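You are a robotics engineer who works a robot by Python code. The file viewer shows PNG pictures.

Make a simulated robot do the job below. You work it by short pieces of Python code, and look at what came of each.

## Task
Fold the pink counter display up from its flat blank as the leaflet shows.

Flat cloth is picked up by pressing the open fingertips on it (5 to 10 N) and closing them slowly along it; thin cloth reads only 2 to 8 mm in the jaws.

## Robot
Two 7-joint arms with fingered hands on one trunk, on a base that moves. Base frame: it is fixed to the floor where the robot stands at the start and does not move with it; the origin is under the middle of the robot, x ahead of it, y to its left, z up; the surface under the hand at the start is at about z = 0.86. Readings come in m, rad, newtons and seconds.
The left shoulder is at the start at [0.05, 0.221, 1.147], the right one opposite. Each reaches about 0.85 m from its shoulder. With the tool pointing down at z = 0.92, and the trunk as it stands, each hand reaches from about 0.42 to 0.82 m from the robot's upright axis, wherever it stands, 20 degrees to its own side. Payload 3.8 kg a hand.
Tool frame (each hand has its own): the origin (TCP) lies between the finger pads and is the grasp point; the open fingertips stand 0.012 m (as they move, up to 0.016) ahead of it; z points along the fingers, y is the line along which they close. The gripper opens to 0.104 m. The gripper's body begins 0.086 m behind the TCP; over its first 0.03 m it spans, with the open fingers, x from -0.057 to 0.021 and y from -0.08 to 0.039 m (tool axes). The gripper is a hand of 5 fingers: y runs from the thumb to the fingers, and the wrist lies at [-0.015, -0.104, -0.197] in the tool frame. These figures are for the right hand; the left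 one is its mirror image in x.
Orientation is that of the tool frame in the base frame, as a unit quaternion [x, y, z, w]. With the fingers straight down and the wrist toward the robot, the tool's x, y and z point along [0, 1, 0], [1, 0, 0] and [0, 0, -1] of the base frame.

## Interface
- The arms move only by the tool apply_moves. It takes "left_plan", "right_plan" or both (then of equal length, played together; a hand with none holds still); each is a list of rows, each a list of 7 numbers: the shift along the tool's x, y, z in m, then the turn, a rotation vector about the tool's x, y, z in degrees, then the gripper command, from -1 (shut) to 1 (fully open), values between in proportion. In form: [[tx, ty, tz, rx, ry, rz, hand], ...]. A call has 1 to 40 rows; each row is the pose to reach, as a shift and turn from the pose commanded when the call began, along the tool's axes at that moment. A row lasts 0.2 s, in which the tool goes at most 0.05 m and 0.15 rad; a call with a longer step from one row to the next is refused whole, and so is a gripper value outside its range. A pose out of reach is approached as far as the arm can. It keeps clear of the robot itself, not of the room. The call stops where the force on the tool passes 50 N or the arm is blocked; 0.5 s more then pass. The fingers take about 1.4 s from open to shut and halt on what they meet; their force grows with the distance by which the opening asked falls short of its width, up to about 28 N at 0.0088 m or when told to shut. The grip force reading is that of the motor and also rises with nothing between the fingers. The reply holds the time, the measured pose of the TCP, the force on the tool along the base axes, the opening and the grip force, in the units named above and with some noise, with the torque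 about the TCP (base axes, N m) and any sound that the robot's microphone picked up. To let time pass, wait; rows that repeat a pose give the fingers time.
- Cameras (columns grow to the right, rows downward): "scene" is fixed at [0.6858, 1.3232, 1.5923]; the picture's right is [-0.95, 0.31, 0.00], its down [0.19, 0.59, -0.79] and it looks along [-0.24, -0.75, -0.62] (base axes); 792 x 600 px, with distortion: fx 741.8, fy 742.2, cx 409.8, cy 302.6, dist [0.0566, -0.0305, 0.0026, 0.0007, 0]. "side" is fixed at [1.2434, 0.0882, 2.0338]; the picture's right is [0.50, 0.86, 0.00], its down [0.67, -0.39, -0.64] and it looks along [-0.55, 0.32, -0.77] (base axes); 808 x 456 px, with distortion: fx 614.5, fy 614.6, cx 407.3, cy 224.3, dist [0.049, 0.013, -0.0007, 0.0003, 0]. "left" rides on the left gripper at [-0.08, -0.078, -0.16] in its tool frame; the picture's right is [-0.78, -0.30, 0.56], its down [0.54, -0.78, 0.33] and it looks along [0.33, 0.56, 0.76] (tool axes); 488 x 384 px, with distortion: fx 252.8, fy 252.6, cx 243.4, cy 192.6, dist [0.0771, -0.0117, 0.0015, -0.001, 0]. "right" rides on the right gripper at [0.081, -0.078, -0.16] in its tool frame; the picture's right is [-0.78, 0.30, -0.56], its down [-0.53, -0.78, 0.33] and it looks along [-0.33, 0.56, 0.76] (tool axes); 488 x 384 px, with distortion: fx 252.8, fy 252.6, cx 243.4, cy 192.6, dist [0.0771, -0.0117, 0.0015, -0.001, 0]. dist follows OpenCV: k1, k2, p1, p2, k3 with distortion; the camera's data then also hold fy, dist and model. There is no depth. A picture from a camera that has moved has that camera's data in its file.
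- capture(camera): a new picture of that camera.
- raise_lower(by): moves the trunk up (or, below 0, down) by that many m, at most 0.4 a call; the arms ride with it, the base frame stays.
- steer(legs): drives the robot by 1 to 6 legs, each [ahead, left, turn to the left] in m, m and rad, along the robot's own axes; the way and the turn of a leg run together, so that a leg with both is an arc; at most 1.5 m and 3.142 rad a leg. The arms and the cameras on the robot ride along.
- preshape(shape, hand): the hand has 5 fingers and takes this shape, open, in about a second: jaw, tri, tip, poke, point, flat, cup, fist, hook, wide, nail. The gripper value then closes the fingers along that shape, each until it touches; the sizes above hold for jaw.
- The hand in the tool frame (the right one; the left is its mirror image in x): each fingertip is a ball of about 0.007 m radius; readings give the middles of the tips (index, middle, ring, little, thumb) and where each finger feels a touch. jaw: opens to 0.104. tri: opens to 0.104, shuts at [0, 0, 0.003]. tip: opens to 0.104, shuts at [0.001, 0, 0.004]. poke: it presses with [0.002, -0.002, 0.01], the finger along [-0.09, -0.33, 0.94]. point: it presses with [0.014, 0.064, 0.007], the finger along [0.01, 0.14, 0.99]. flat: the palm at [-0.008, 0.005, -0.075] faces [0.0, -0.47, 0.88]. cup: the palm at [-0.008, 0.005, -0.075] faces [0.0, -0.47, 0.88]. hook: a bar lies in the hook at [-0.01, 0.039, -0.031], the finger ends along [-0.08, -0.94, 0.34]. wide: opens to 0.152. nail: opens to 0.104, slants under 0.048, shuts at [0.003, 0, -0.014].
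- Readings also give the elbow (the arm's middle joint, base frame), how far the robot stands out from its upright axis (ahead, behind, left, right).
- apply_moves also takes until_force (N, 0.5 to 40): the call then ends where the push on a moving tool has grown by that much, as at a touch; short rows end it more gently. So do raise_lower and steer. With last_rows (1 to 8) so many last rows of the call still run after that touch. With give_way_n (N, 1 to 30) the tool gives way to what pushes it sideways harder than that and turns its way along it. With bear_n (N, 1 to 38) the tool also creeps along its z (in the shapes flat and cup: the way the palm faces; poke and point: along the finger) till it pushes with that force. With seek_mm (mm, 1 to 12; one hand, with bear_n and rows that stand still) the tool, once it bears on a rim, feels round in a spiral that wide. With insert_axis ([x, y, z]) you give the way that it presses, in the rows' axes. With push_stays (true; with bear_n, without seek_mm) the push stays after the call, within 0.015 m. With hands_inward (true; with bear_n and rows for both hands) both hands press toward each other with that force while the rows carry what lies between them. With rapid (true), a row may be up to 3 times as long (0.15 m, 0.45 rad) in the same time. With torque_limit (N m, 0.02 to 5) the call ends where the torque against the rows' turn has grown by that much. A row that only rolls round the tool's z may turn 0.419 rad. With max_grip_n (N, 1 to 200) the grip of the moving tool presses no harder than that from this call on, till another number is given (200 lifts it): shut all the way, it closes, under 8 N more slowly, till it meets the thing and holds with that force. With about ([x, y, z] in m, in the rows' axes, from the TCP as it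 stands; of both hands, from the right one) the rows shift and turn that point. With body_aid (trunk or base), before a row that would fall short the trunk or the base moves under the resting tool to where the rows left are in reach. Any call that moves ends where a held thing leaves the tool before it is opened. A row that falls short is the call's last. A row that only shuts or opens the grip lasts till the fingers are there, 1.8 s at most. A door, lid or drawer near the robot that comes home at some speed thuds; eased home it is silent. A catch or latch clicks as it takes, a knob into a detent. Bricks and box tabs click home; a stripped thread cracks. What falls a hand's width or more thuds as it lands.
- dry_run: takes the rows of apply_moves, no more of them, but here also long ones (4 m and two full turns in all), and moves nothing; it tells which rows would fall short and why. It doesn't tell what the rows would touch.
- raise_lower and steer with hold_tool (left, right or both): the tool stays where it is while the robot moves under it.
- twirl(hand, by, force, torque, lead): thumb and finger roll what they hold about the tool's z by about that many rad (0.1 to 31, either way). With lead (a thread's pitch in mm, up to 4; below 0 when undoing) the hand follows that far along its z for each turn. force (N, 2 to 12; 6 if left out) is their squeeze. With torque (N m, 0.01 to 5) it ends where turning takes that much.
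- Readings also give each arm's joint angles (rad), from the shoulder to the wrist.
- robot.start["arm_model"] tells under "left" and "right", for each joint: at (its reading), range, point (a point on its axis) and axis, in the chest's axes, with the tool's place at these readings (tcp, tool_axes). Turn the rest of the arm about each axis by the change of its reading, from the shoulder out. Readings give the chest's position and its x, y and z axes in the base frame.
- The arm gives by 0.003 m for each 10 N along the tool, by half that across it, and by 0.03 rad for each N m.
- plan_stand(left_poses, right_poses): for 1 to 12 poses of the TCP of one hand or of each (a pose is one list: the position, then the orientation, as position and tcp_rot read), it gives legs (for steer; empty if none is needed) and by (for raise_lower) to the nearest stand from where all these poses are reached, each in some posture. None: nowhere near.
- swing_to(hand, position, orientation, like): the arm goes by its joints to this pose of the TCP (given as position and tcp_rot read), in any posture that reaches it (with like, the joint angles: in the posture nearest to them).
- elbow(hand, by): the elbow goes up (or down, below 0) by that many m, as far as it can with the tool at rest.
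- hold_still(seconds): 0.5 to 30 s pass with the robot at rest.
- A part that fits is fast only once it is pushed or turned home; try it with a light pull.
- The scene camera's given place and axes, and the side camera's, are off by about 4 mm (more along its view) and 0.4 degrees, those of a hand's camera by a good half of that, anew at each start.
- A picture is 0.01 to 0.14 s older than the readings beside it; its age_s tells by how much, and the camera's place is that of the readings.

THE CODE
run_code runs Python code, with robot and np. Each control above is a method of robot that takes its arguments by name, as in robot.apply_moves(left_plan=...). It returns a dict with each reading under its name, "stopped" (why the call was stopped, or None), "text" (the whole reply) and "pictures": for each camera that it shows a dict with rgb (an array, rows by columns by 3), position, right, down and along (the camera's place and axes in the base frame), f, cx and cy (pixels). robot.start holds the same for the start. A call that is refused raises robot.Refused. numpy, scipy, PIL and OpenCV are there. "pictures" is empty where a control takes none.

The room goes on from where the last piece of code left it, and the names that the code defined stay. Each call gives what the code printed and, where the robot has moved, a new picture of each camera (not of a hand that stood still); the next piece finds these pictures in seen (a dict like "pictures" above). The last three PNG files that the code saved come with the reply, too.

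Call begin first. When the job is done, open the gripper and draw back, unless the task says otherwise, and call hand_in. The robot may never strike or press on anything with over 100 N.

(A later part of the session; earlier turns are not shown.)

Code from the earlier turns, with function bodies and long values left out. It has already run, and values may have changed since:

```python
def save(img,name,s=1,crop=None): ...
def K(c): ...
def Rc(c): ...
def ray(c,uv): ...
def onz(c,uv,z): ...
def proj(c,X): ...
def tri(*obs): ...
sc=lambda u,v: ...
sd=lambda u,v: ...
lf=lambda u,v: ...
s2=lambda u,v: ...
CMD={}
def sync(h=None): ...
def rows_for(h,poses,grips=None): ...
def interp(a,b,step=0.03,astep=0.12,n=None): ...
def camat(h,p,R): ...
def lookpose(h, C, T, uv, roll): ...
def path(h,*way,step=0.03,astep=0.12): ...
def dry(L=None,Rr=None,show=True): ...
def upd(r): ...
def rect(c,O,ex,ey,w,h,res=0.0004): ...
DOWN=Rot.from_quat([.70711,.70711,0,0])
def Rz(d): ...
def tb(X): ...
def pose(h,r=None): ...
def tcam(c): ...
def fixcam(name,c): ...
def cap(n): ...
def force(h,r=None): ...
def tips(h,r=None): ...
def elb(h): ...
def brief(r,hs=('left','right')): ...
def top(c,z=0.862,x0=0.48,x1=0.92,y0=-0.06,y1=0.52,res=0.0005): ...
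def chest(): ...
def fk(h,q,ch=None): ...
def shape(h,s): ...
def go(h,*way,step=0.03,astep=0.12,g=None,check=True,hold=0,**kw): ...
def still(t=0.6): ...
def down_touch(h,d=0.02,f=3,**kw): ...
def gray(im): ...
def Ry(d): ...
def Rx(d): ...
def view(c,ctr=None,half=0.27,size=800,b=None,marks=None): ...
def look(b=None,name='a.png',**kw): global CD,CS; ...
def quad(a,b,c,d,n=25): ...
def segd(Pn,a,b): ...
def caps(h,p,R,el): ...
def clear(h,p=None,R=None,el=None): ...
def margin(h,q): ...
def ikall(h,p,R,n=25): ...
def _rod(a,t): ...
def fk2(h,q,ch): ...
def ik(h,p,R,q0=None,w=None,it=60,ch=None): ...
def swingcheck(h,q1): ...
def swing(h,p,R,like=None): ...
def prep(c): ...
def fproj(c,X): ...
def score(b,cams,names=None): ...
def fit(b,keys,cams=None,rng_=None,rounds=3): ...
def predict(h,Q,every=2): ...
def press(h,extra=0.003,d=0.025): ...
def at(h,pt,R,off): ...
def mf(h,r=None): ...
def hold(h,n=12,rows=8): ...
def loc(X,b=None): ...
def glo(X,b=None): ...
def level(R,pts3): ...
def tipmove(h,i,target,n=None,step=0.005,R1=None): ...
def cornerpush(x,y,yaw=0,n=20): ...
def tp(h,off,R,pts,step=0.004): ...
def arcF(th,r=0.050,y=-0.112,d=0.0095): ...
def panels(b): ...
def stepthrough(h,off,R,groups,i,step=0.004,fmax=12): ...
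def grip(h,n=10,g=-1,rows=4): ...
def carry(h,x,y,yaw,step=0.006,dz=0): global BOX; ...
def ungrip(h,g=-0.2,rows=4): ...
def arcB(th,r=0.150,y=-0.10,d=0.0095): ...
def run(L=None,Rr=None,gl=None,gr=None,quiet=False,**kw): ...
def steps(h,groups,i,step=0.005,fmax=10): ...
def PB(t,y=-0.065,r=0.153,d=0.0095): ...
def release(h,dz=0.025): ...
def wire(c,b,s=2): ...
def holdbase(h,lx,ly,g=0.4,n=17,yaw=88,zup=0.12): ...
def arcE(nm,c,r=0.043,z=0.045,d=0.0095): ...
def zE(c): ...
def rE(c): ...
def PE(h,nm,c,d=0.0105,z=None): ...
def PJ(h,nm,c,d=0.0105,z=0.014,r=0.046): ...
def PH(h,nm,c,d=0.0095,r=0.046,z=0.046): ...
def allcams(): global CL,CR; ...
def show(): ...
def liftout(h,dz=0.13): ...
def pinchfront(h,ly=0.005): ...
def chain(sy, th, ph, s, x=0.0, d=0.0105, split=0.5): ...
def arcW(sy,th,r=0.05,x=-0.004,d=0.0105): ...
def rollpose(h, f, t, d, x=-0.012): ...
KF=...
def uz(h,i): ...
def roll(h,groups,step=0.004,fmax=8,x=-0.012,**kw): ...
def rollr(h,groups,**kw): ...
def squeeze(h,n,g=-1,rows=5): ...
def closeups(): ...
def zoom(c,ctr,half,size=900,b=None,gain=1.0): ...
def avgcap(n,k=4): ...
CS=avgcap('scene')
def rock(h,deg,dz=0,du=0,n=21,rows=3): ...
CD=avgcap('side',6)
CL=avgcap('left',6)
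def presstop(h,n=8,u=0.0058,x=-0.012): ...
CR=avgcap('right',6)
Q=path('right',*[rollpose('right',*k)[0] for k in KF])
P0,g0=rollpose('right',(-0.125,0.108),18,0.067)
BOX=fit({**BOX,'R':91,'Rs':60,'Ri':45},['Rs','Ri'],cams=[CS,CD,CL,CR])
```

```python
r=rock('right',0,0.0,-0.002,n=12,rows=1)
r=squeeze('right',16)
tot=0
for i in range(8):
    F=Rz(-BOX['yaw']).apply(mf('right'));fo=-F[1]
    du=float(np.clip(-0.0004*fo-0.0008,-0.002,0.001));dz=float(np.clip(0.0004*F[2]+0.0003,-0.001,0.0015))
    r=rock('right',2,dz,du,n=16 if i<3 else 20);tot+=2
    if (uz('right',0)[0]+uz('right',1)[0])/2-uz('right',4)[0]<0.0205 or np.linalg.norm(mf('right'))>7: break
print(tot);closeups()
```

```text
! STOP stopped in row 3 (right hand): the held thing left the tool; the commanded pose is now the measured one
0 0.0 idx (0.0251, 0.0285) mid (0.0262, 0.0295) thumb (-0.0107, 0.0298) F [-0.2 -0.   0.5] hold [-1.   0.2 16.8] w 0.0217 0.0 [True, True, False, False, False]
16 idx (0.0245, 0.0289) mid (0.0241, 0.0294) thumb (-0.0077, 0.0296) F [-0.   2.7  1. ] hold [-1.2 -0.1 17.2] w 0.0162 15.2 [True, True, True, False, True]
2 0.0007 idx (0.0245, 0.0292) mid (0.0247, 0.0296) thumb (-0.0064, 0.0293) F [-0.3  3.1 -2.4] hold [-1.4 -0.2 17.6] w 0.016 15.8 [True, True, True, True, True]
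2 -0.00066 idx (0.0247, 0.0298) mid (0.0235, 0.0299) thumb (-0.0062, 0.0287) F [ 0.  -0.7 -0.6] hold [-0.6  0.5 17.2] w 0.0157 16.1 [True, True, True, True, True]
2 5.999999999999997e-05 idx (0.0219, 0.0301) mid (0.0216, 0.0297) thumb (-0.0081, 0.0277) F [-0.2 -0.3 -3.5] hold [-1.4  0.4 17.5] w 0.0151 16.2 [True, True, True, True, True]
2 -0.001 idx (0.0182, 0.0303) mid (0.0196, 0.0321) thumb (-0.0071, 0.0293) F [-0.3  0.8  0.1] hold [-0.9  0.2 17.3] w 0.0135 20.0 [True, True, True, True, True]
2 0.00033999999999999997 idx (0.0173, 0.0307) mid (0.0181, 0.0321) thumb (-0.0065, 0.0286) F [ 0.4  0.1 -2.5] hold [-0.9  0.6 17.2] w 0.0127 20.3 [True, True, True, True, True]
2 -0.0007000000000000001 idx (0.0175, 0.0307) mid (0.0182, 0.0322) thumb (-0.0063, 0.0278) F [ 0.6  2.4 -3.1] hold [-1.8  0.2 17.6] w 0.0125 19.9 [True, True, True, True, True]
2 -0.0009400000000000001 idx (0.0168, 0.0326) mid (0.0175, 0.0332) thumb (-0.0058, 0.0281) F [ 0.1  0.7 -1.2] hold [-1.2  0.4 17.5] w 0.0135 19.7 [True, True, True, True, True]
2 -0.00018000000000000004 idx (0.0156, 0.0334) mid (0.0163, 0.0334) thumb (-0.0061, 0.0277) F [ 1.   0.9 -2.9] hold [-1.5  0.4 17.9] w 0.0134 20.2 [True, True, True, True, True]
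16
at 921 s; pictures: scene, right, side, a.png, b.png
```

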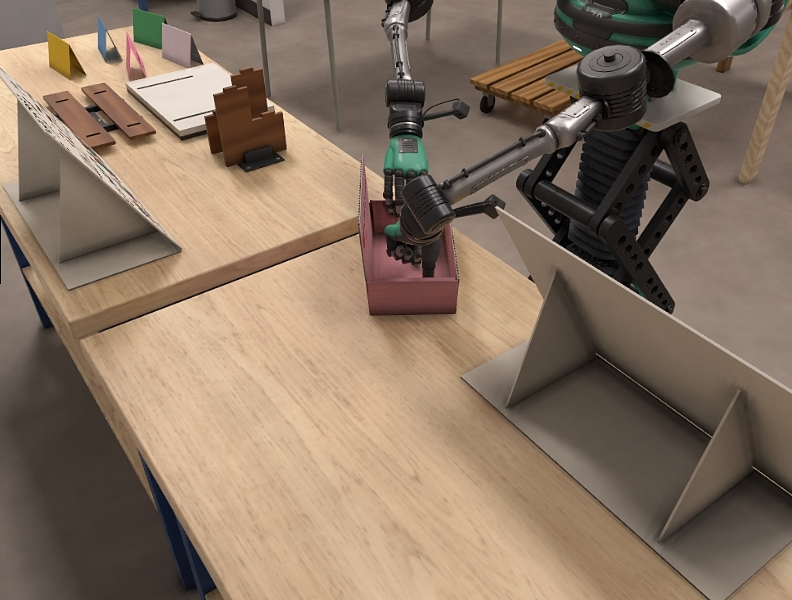

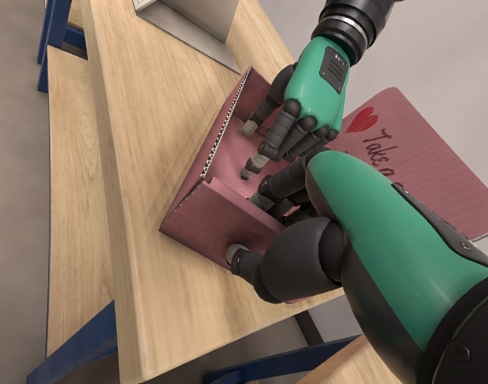

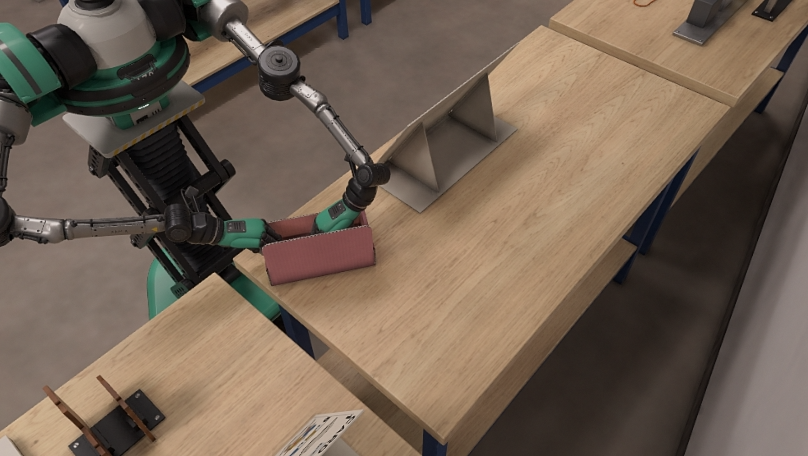

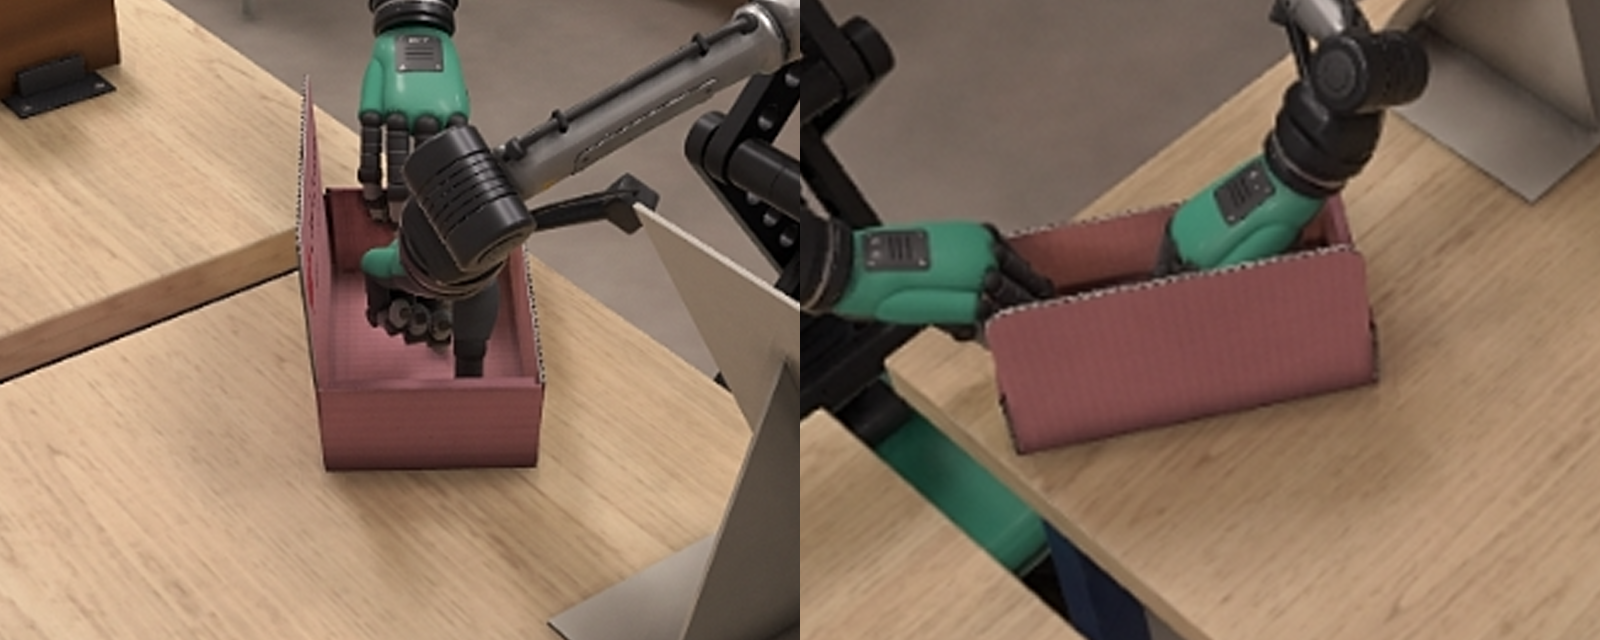

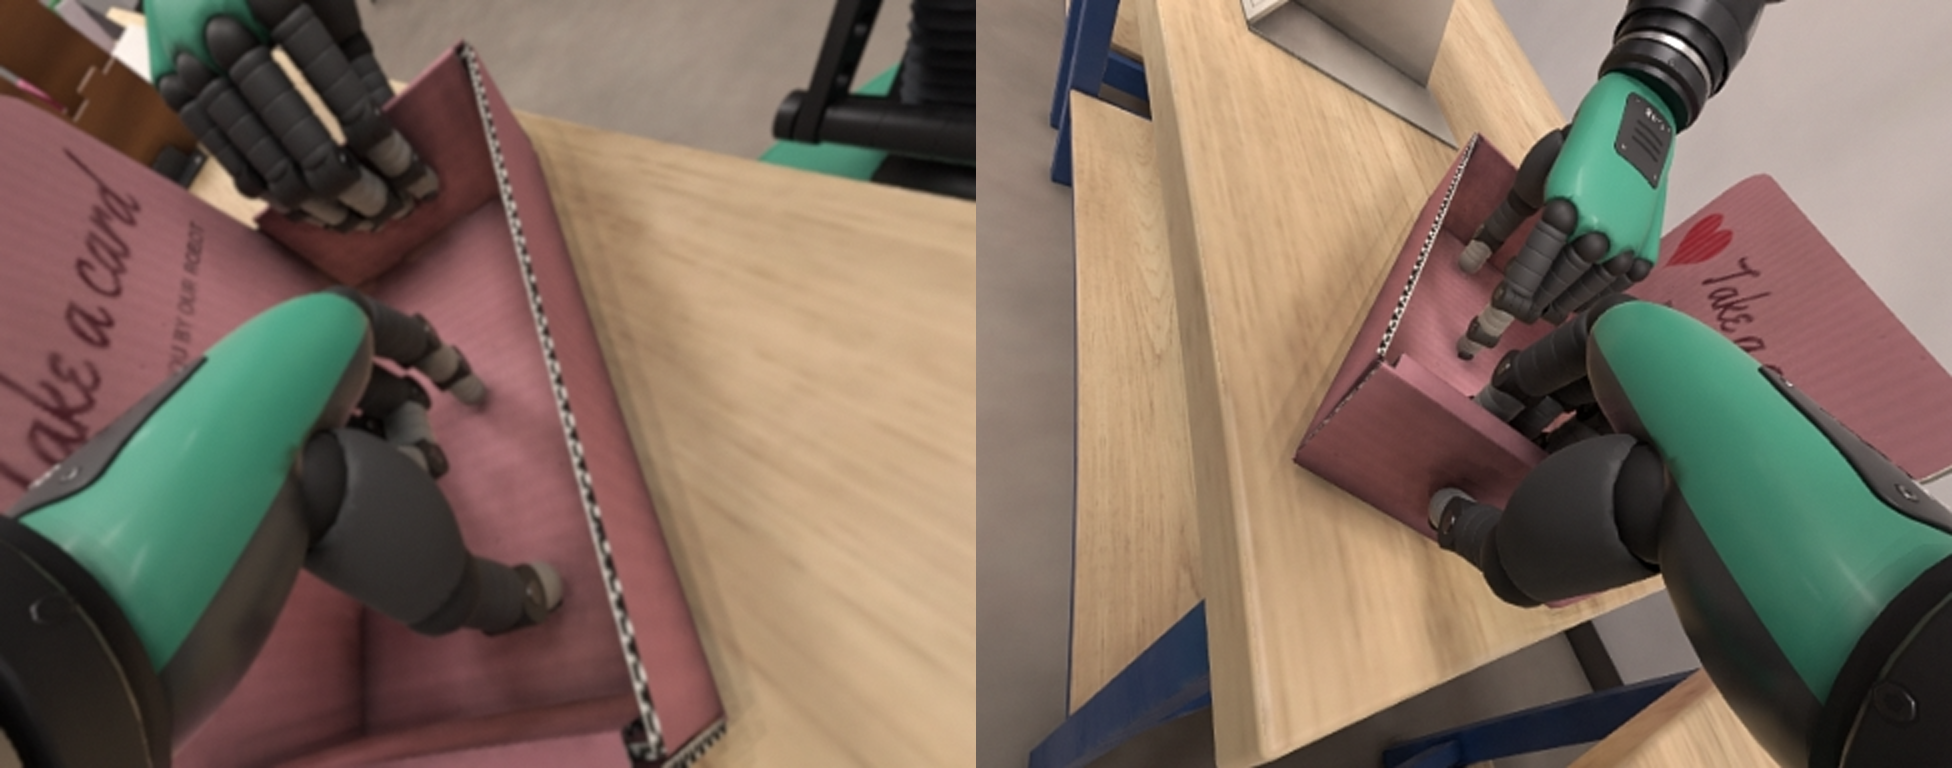

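```python
gap=lambda h:(uz(h,0)[0]+uz(h,1)[0])/2-uz(h,4)[0]
for a,dz,du,n in ((0,0.0,-0.001,22),(1.5,0.0003,-0.001,23),(1.5,0.0,-0.0007,24)):
    r=rock('right',a,dz,du,n=n);tot+=a;print(gap('right'))
    if gap('right')<0.0198: break
CL=avgcap('left',6);ctrR=glo([0,-0.10,0.02])
save(np.hstack([zoom(CL,ctrR,0.08,gain=1.8),zoom(CL,ctrR,0.08,gain=1.8,b={**BOX,'R':90,'Rs':90,'Ri':90})]),'a.png')
```

```text
0 0.0 idx (0.0121, 0.0314) mid (0.014, 0.0322) thumb (-0.0048, 0.0278) F [ 1.8  2.  -3.5] hold [-1.9  0.2 17.6] w 0.0097 22.3 [True, True, True, True, True]
0.017849999999999998
at 922 s; pictures: scene, right, side, a.png
```

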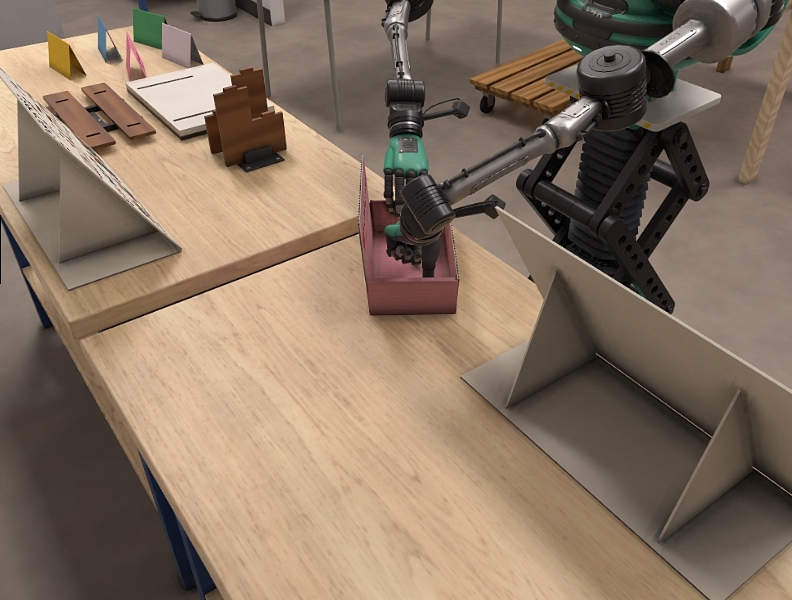

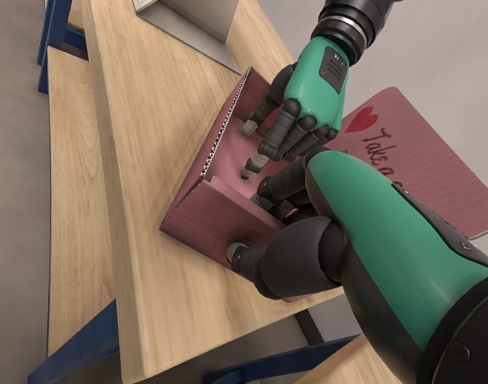

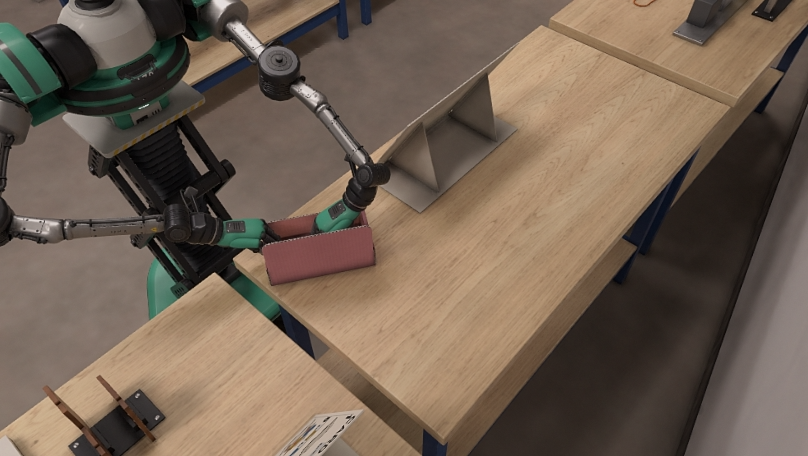

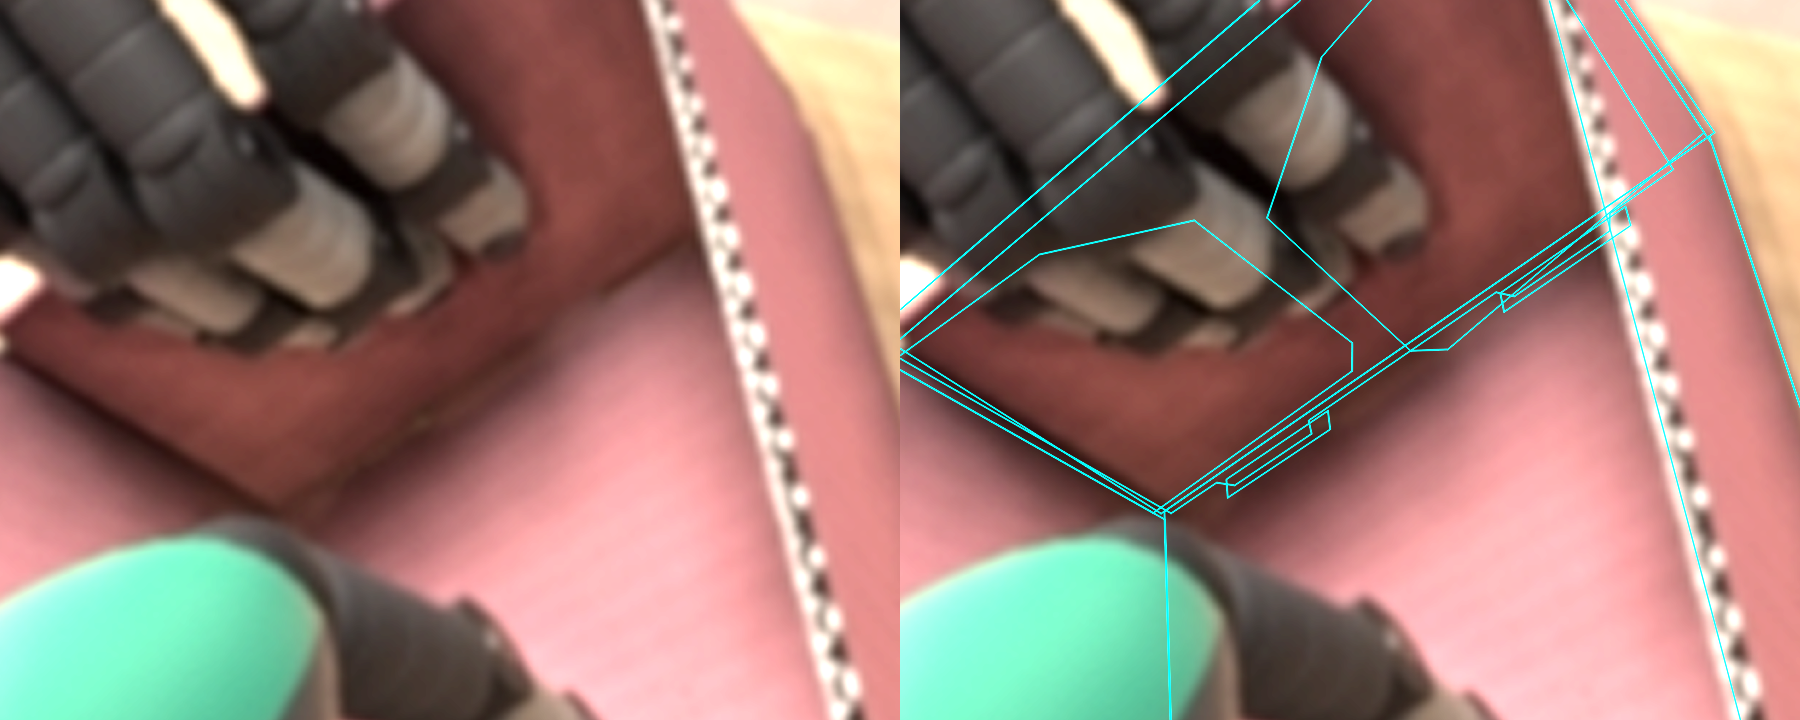

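```python
clicks=0
for i in range(7):
    F=Rz(-BOX['yaw']).apply(mf('right'));fo=-F[1]
    du=float(np.clip(-0.0003*fo,-0.001,0.001));dz=float(np.clip(0.0003*(F[2]-2.5),-0.0015,0.001))
    a=-3 if tot>1 else 0
    r=rock('right',a,dz,du,n=21);tot+=a
    clicks+=r['text'].count('click')
    if clicks>=2 and tot<=4: break
    if np.linalg.norm(mf('right'))>8: break
print(clicks,tot)
CL=avgcap('left',6)
save(np.hstack([zoom(CL,ctrR,0.08,gain=1.8),zoom(CL,glo([0,-0.113,0.0]),0.04,gain=2.2)]),'a.png')
```

```text
-3 -0.0015 idx (0.0119, 0.0307) mid (0.0133, 0.0314) thumb (-0.0047, 0.0281) F [ 0.5 -1.6  0.1] hold [-0.5  1.3 16.6] w 0.009 21.6 [True, True, True, True, True]
-3 -0.0007199999999999999 idx (0.013, 0.0301) mid (0.0133, 0.0308) thumb (-0.0048, 0.0285) F [0.7 1.1 1. ] hold [-1.   0.3 17.4] w 0.0084 21.4 [True, True, True, True, True]
-3 -0.00045 idx (0.013, 0.0298) mid (0.014, 0.0313) thumb (-0.0048, 0.0284) F [-0.1  0.5  3.7] hold [-0.4  0.7 16.6] w 0.009 20.9 [True, True, True, True, True]
-3 0.00036 idx (0.0119, 0.0285) mid (0.013, 0.03) thumb (-0.0072, 0.0278) F [0.2 0.5 3.7] hold [-1.   0.8 17.2] w 0.009 21.4 [True, True, True, True, True]
-3 0.00036 idx (0.0122, 0.0279) mid (0.0119, 0.0295) thumb (-0.0069, 0.0282) F [0.1 0.6 3.9] hold [-0.9  0.8 17.1] w 0.0082 20.6 [True, True, True, True, True]
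0 0.00041999999999999996 idx (0.0123, 0.0279) mid (0.012, 0.0295) thumb (-0.0068, 0.0282) F [0.3 0.4 3.9] hold [-0.5  0.4 16.6] w 0.0082 20.9 [True, True, True, True, True]
0 0.00041999999999999996 idx (0.0123, 0.0279) mid (0.012, 0.0295) thumb (-0.0068, 0.0282) F [0.1 0.2 4.2] hold [-0.5  0.7 16.8] w 0.0082 21.3 [True, True, True, True, True]
0 1
at 929 s; pictures: scene, right, side, a.png
```

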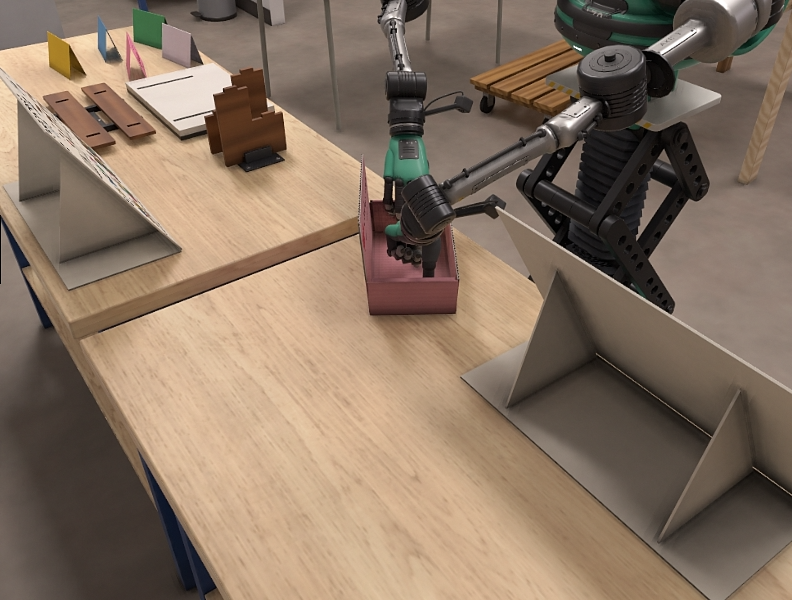

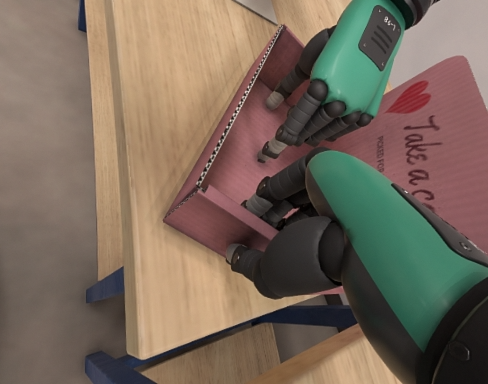

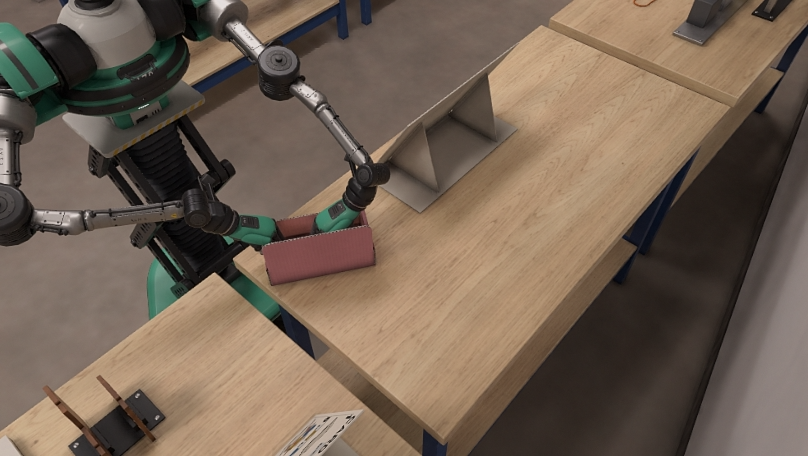

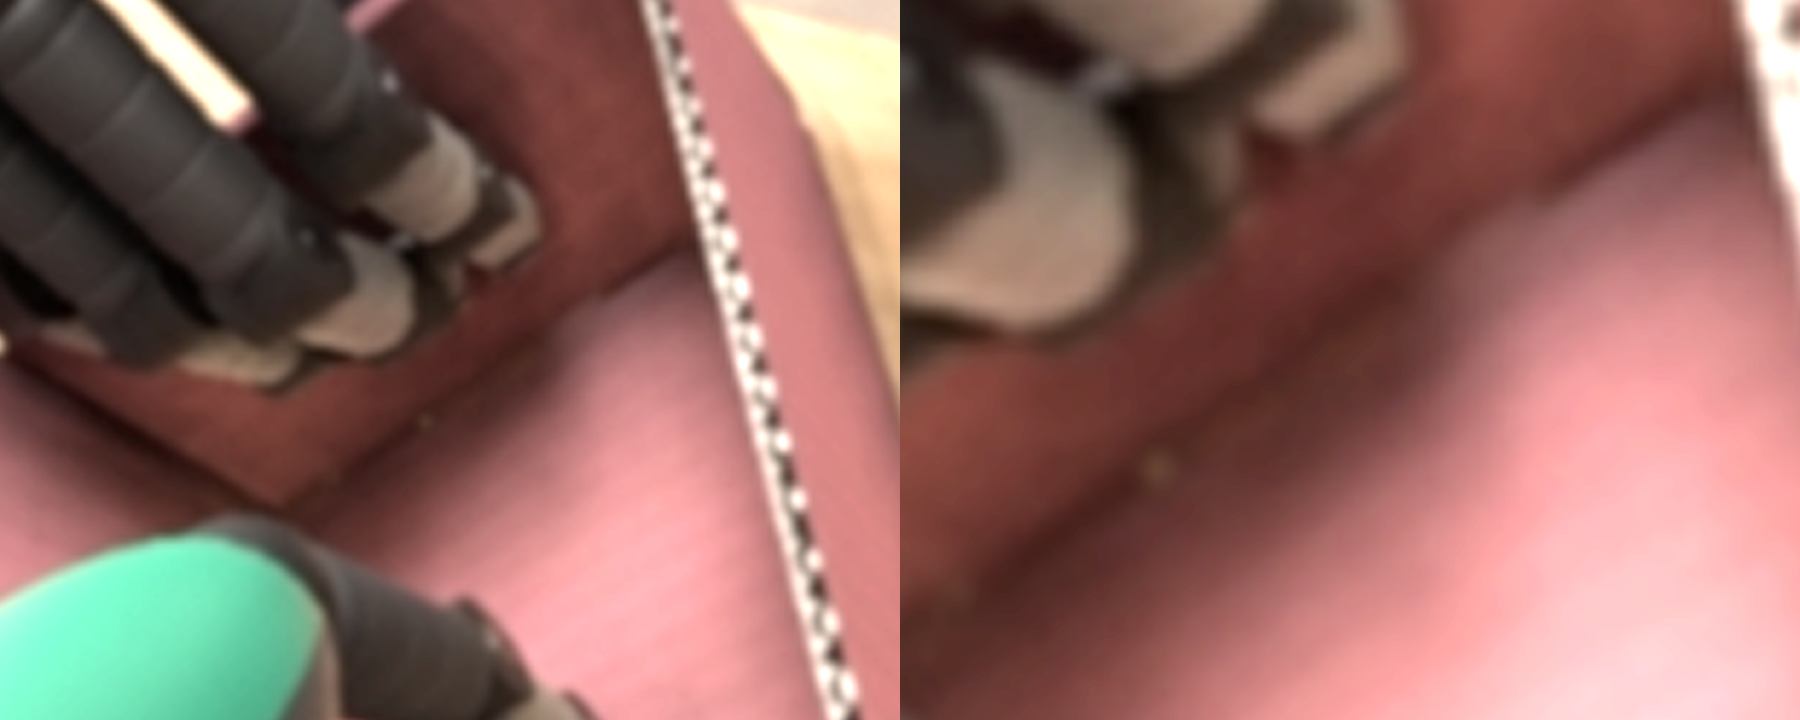

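```python
r=rock('right',-2,0.0,0,n=21)
r=squeeze('right',12,g=-1,rows=4)
r=squeeze('right',6,g=-1,rows=4)
r=squeeze('right',6,g=-0.75,rows=4)
r=squeeze('right',6,g=-0.6,rows=4)
CL=avgcap('left',6)
save(np.hstack([zoom(CL,ctrR,0.08,gain=1.8),zoom(CL,glo([0,-0.113,0.0]),0.04,gain=2.2)]),'a.png')
```

```text
-2 0.0 idx (0.013, 0.0274) mid (0.0139, 0.0298) thumb (-0.005, 0.0291) F [ 0.  -1.1  3.8] hold [-0.1  0.6 16.2] w 0.0078 20.7 [True, True, True, True, True]
  ! heard: click, click
12 idx (0.0132, 0.0289) mid (0.0141, 0.0295) thumb (-0.0066, 0.0289) F [-0.1 -0.9  3.9] hold [-0.5  0.5 16.6] w 0.0083 12.4 [True, True, True, True, True]
6 idx (0.0161, 0.0284) mid (0.015, 0.0279) thumb (-0.0068, 0.0286) F [ 0.1 -0.7  3.7] hold [-0.4  0.5 16.5] w 0.0101 5.7 [True, True, False, True, True]
6 idx (0.015, 0.0269) mid (0.0166, 0.0266) thumb (-0.0081, 0.0267) F [ 0.3 -0.1  1.7] hold [-0.7  0.2 16.7] w 0.0114 0.1 [True, False, False, False, True]
6 idx (0.0219, 0.0256) mid (0.0217, 0.0256) thumb (-0.0142, 0.0268) F [-0.   0.2  0.1] hold [-1.3  0.4 16.9] w 0.0199 0.0 []
at 935 s; pictures: scene, right, side, a.png
```

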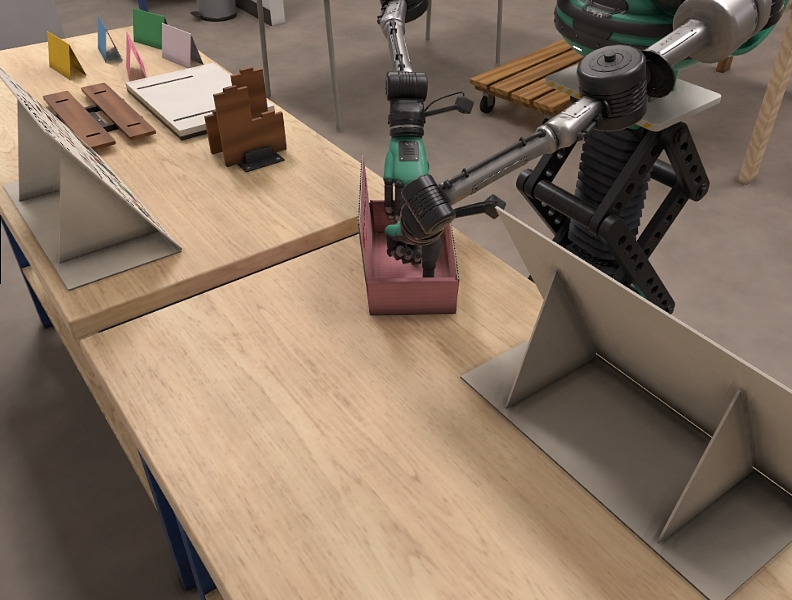

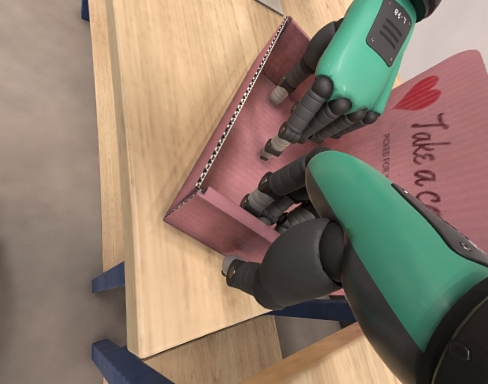

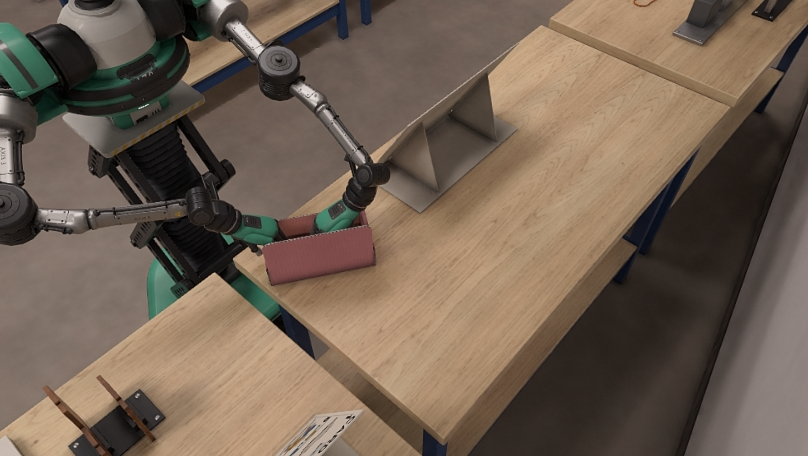

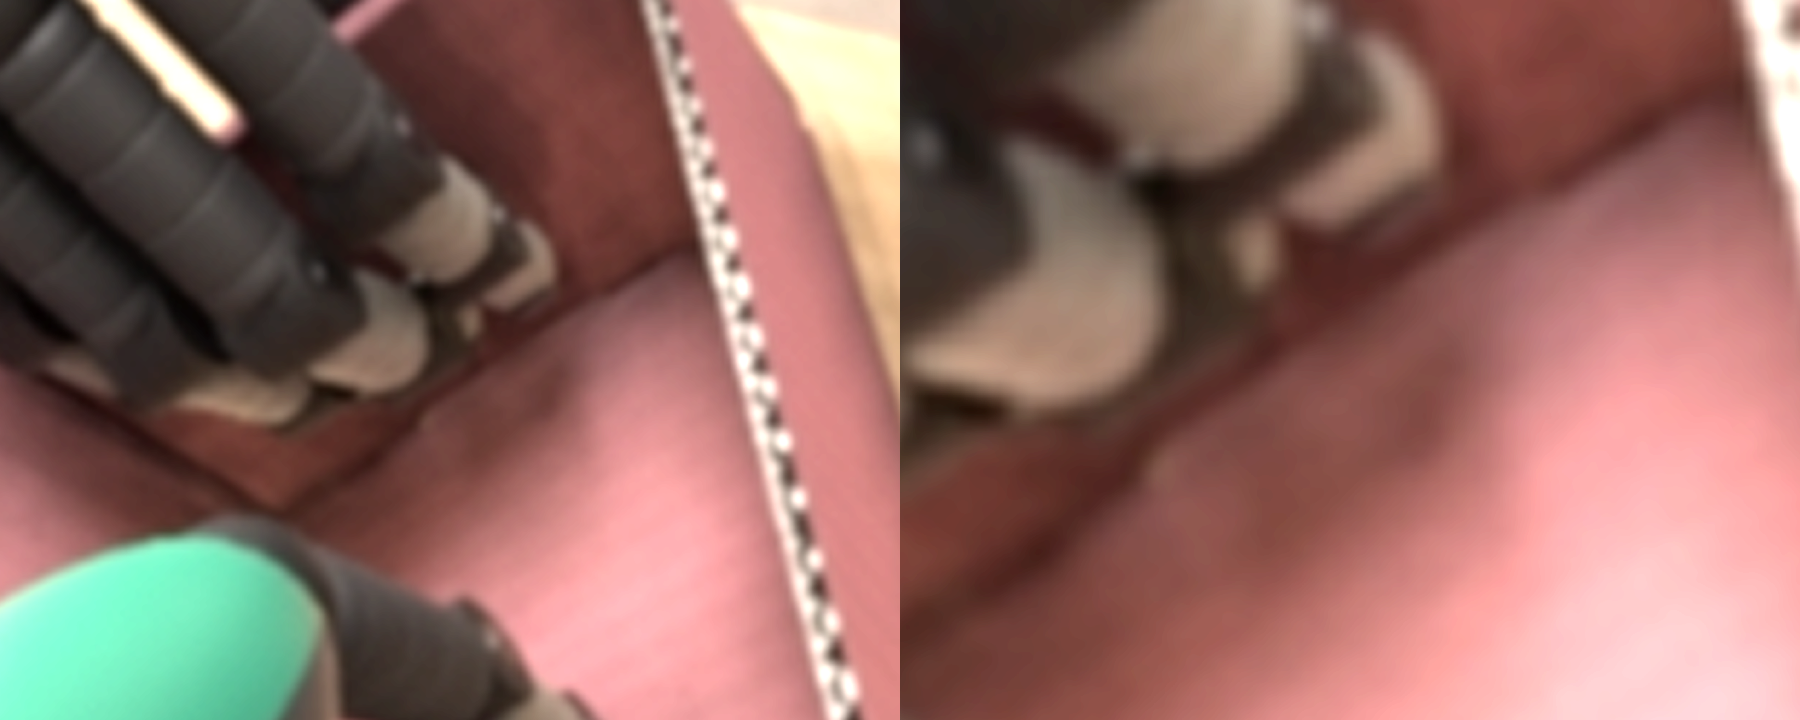

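```python
r=squeeze('right',10,g=-0.3,rows=3)
sync('right');r=go('right',(CMD['right'][0]+[0,0,0.065],CMD['right'][1]),step=0.01,hold=2,quiet=True)
presstop('right',n=7,u=0.007)
r=go('right',(CMD['right'][0]+[0,0,0.02],CMD['right'][1]),step=0.003,hold=1,quiet=True)
r=go('right',(CMD['right'][0]+[-0.02,-0.03,0.05],CMD['right'][1]),step=0.02,hold=2,quiet=True)
CL=avgcap('left',6);CS=avgcap('scene');CD=avgcap('side');CR=avgcap('right')
save(np.hstack([zoom(CL,ctrR,0.08,gain=1.8),zoom(CL,glo([0,-0.113,0.0]),0.04,gain=2.2)]),'c.png')
BOX=fit({**BOX,'R':90,'Rs':90,'Ri':90,'FR':90,'BR':90},['x','y','yaw','F','B'],cams=[CS,CD,CL,CR],rng_={'F':4,'B':4,'yaw':1,'x':0.002,'y':0.002});show()
```

```text
10 idx (0.0286, 0.0244) mid (0.03, 0.0251) thumb (-0.0224, 0.0279) F [ 0.   0.1 -0.1] hold [-0.8  0.3 17.2] w 0.0351 0.0 []
  ! heard: click, click
above (0.0059, 0.0893) (0.0072, 0.0901) (0.0077, 0.0943)
touch (0.005, 0.0706) (0.0051, 0.0705) (0.0069, 0.0756) []
(0.0053, 0.0703) (0.0054, 0.0702) [-0.1  0.   2.7] [False, True, False, False, False]
(0.0059, 0.0713) (0.0064, 0.0723) [ 0.7 -0.4  3. ] [False, True, False, False, False]
(0.0061, 0.0708) (0.0065, 0.0729) [-0.4  0.   4.6] [False, True, False, False, False]
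(0.0068, 0.0695) (0.0076, 0.0713) [-1.2 -0.1  6.3] [True, True, False, False, False]
(0.0089, 0.0704) (0.0076, 0.0709) [ 0.1 -0.2  8.5] [False, True, False, False, False]
{'x': 0.4588, 'y': 0.2125, 'yaw': -34.9, 'F': 89.9, 'B': 86.2}
at 951 s; pictures: scene, right, side, c.png, a.png, b.png
```

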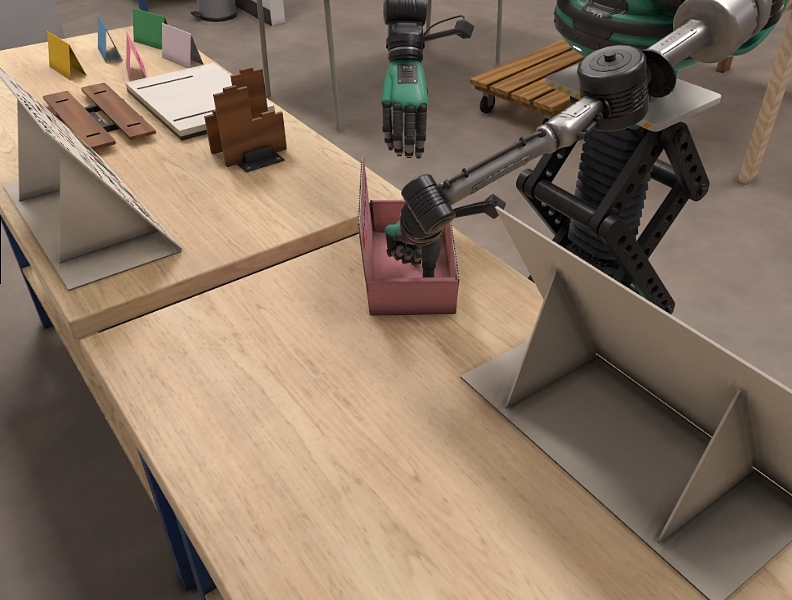

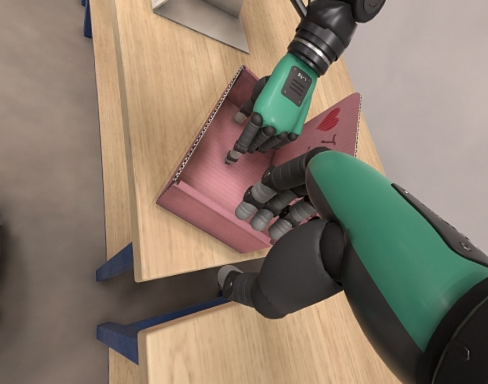

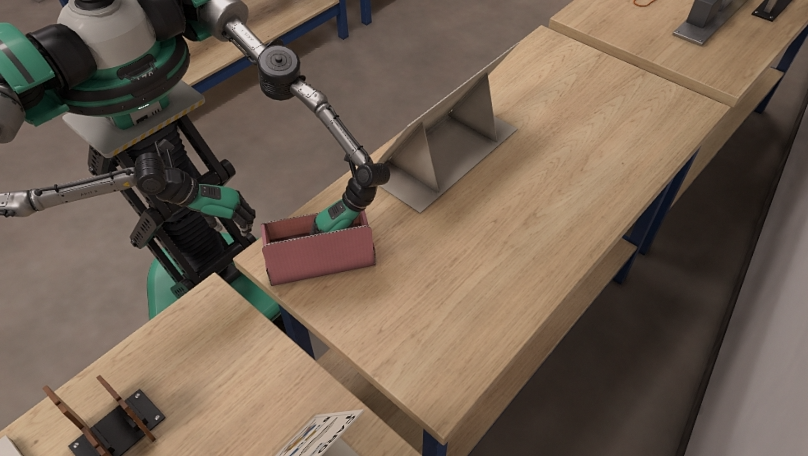

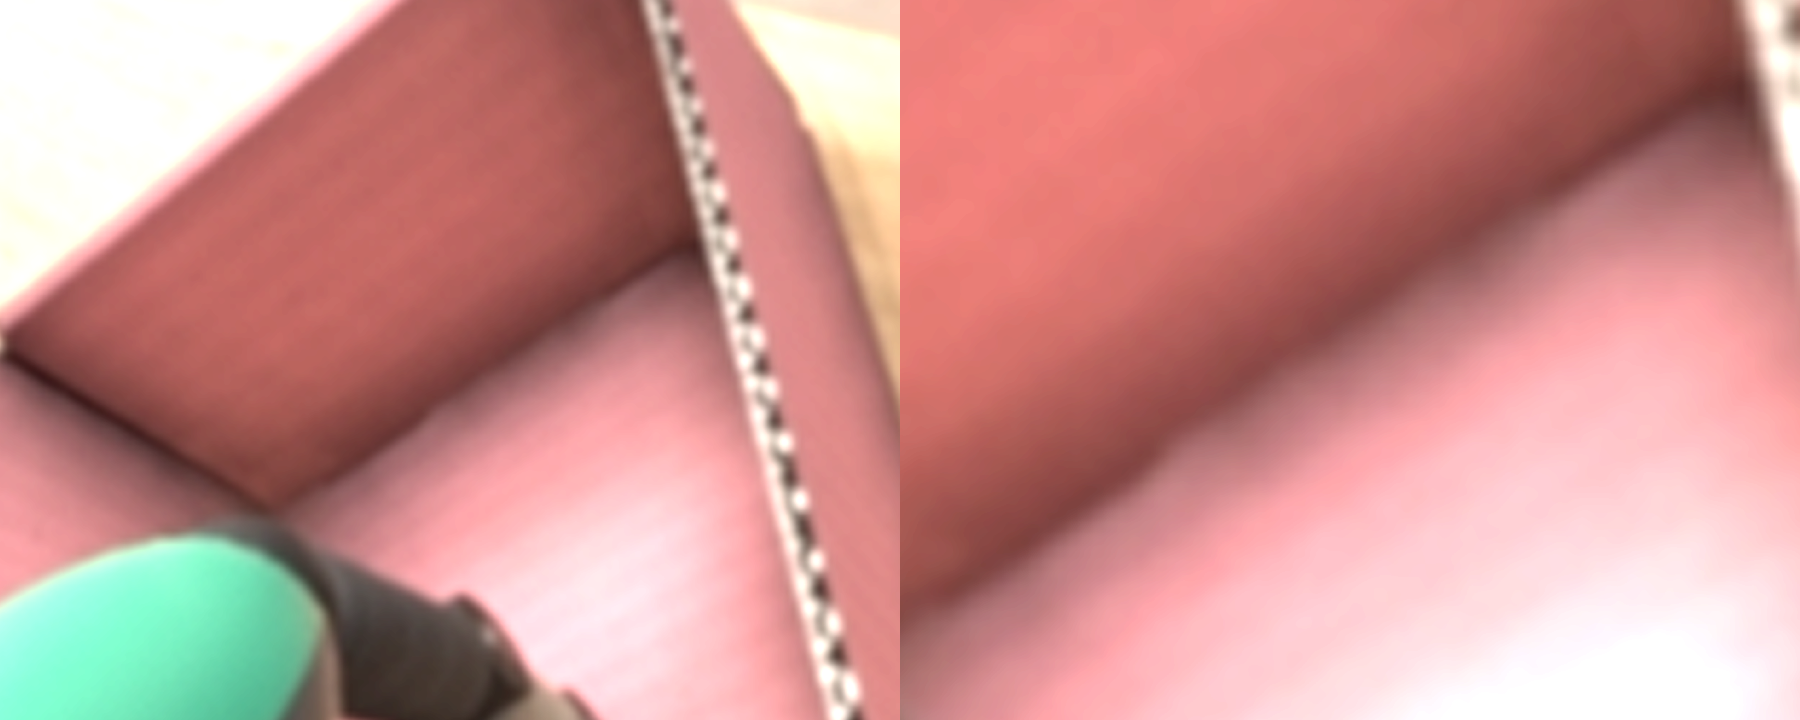

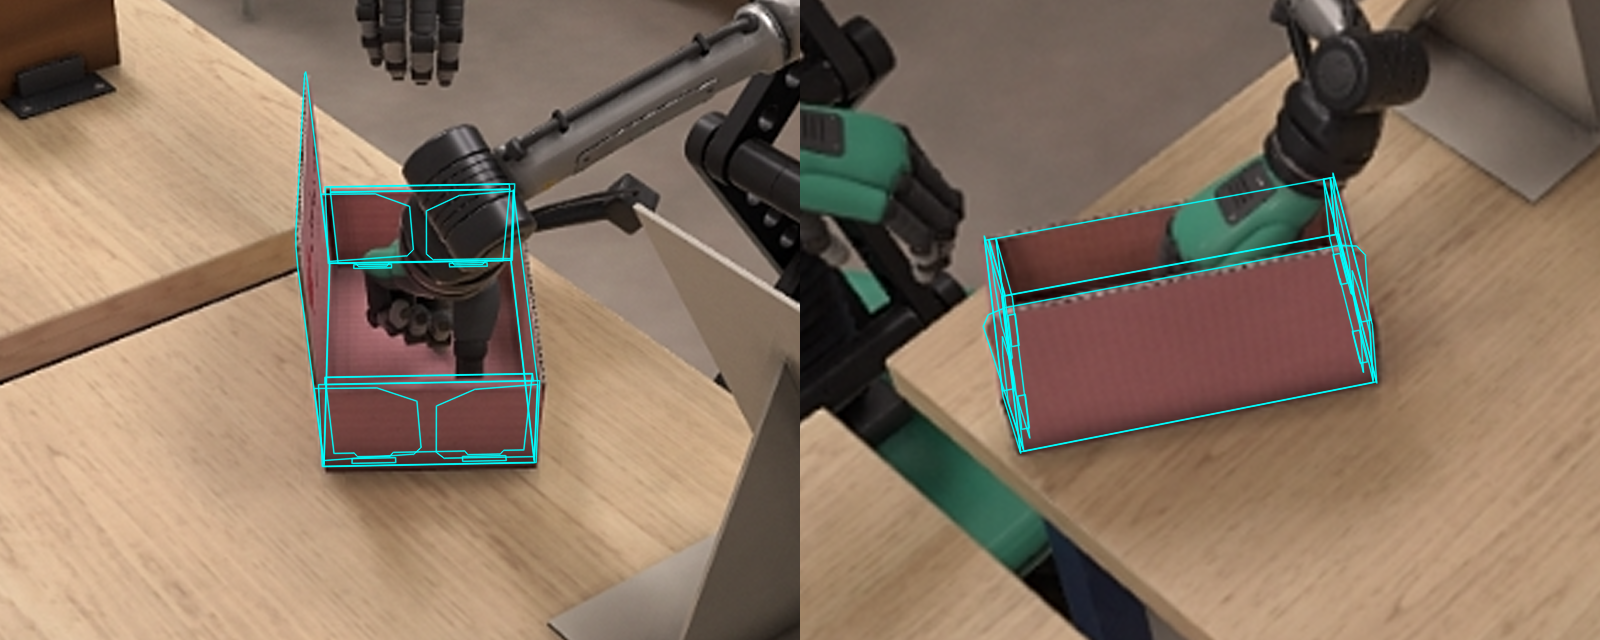

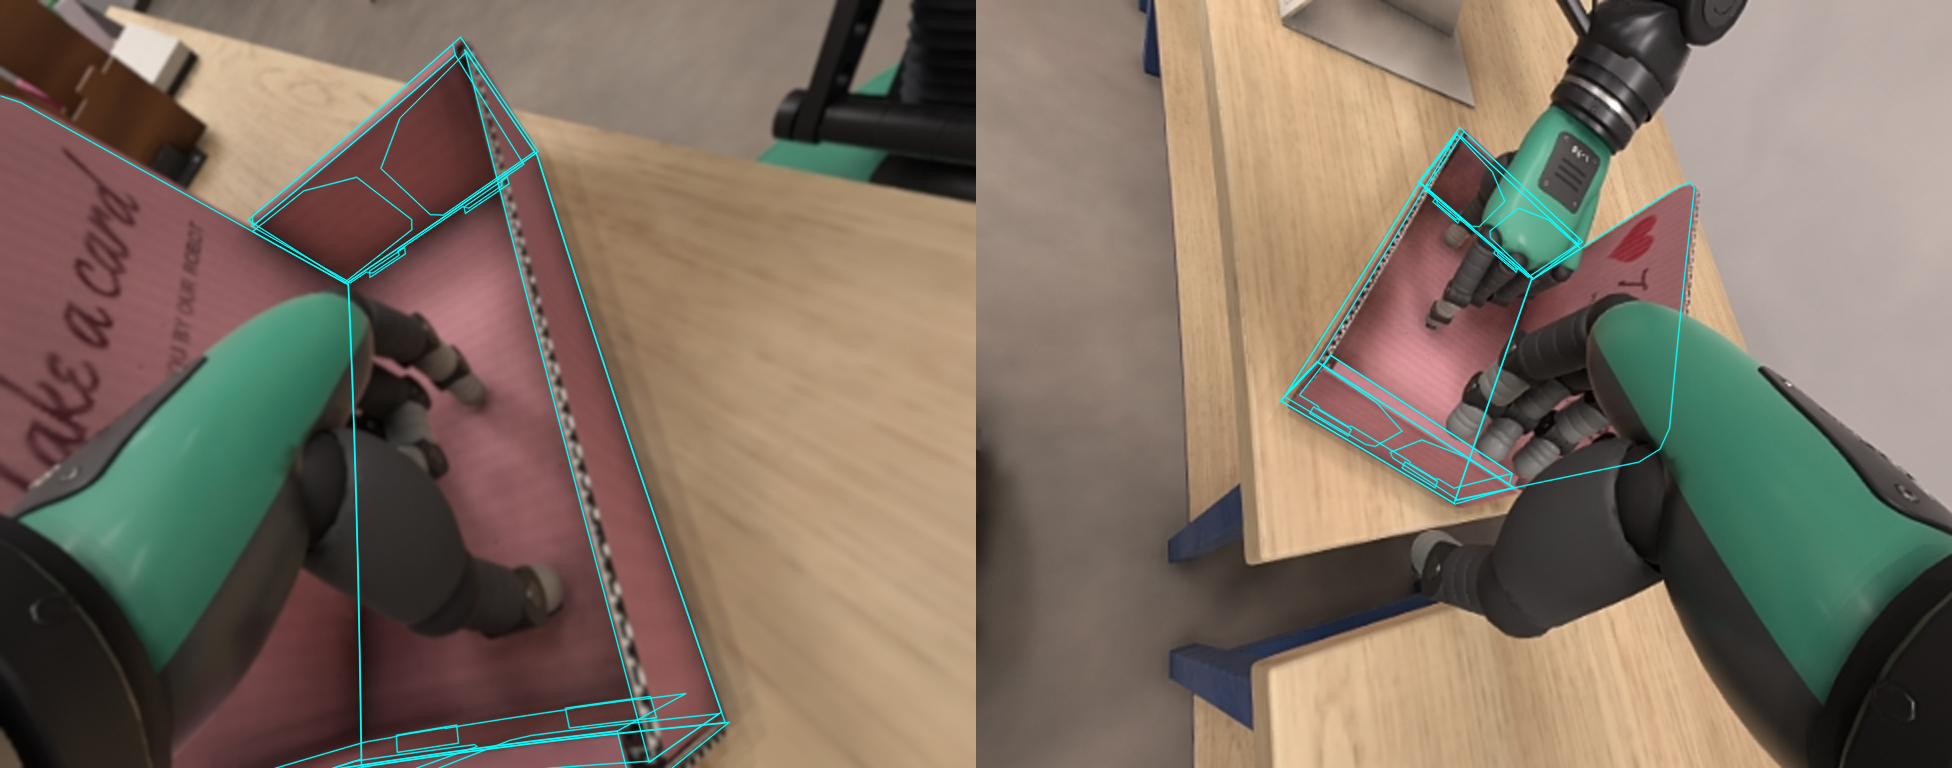

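```python
A0=avgcap('left',8)
for i in range(3):
    r=still(6.0);print([l for l in r['text'].split('\n') if 'heard' in l],r['clock'])
A1=avgcap('left',8)
z0=zoom(A0,ctrR,0.08,gain=1.8);z1=zoom({**A0,'rgb':A1['rgb']},ctrR,0.08,gain=1.8)
d=np.clip(128+4*(z1.astype(float)-z0),0,255).astype(np.uint8)
save(np.hstack([z1,d]),'a.png')
```

```text
[] 956.9
[] 962.9
[] 968.9
at 969 s; pictures: scene, side, a.png
```

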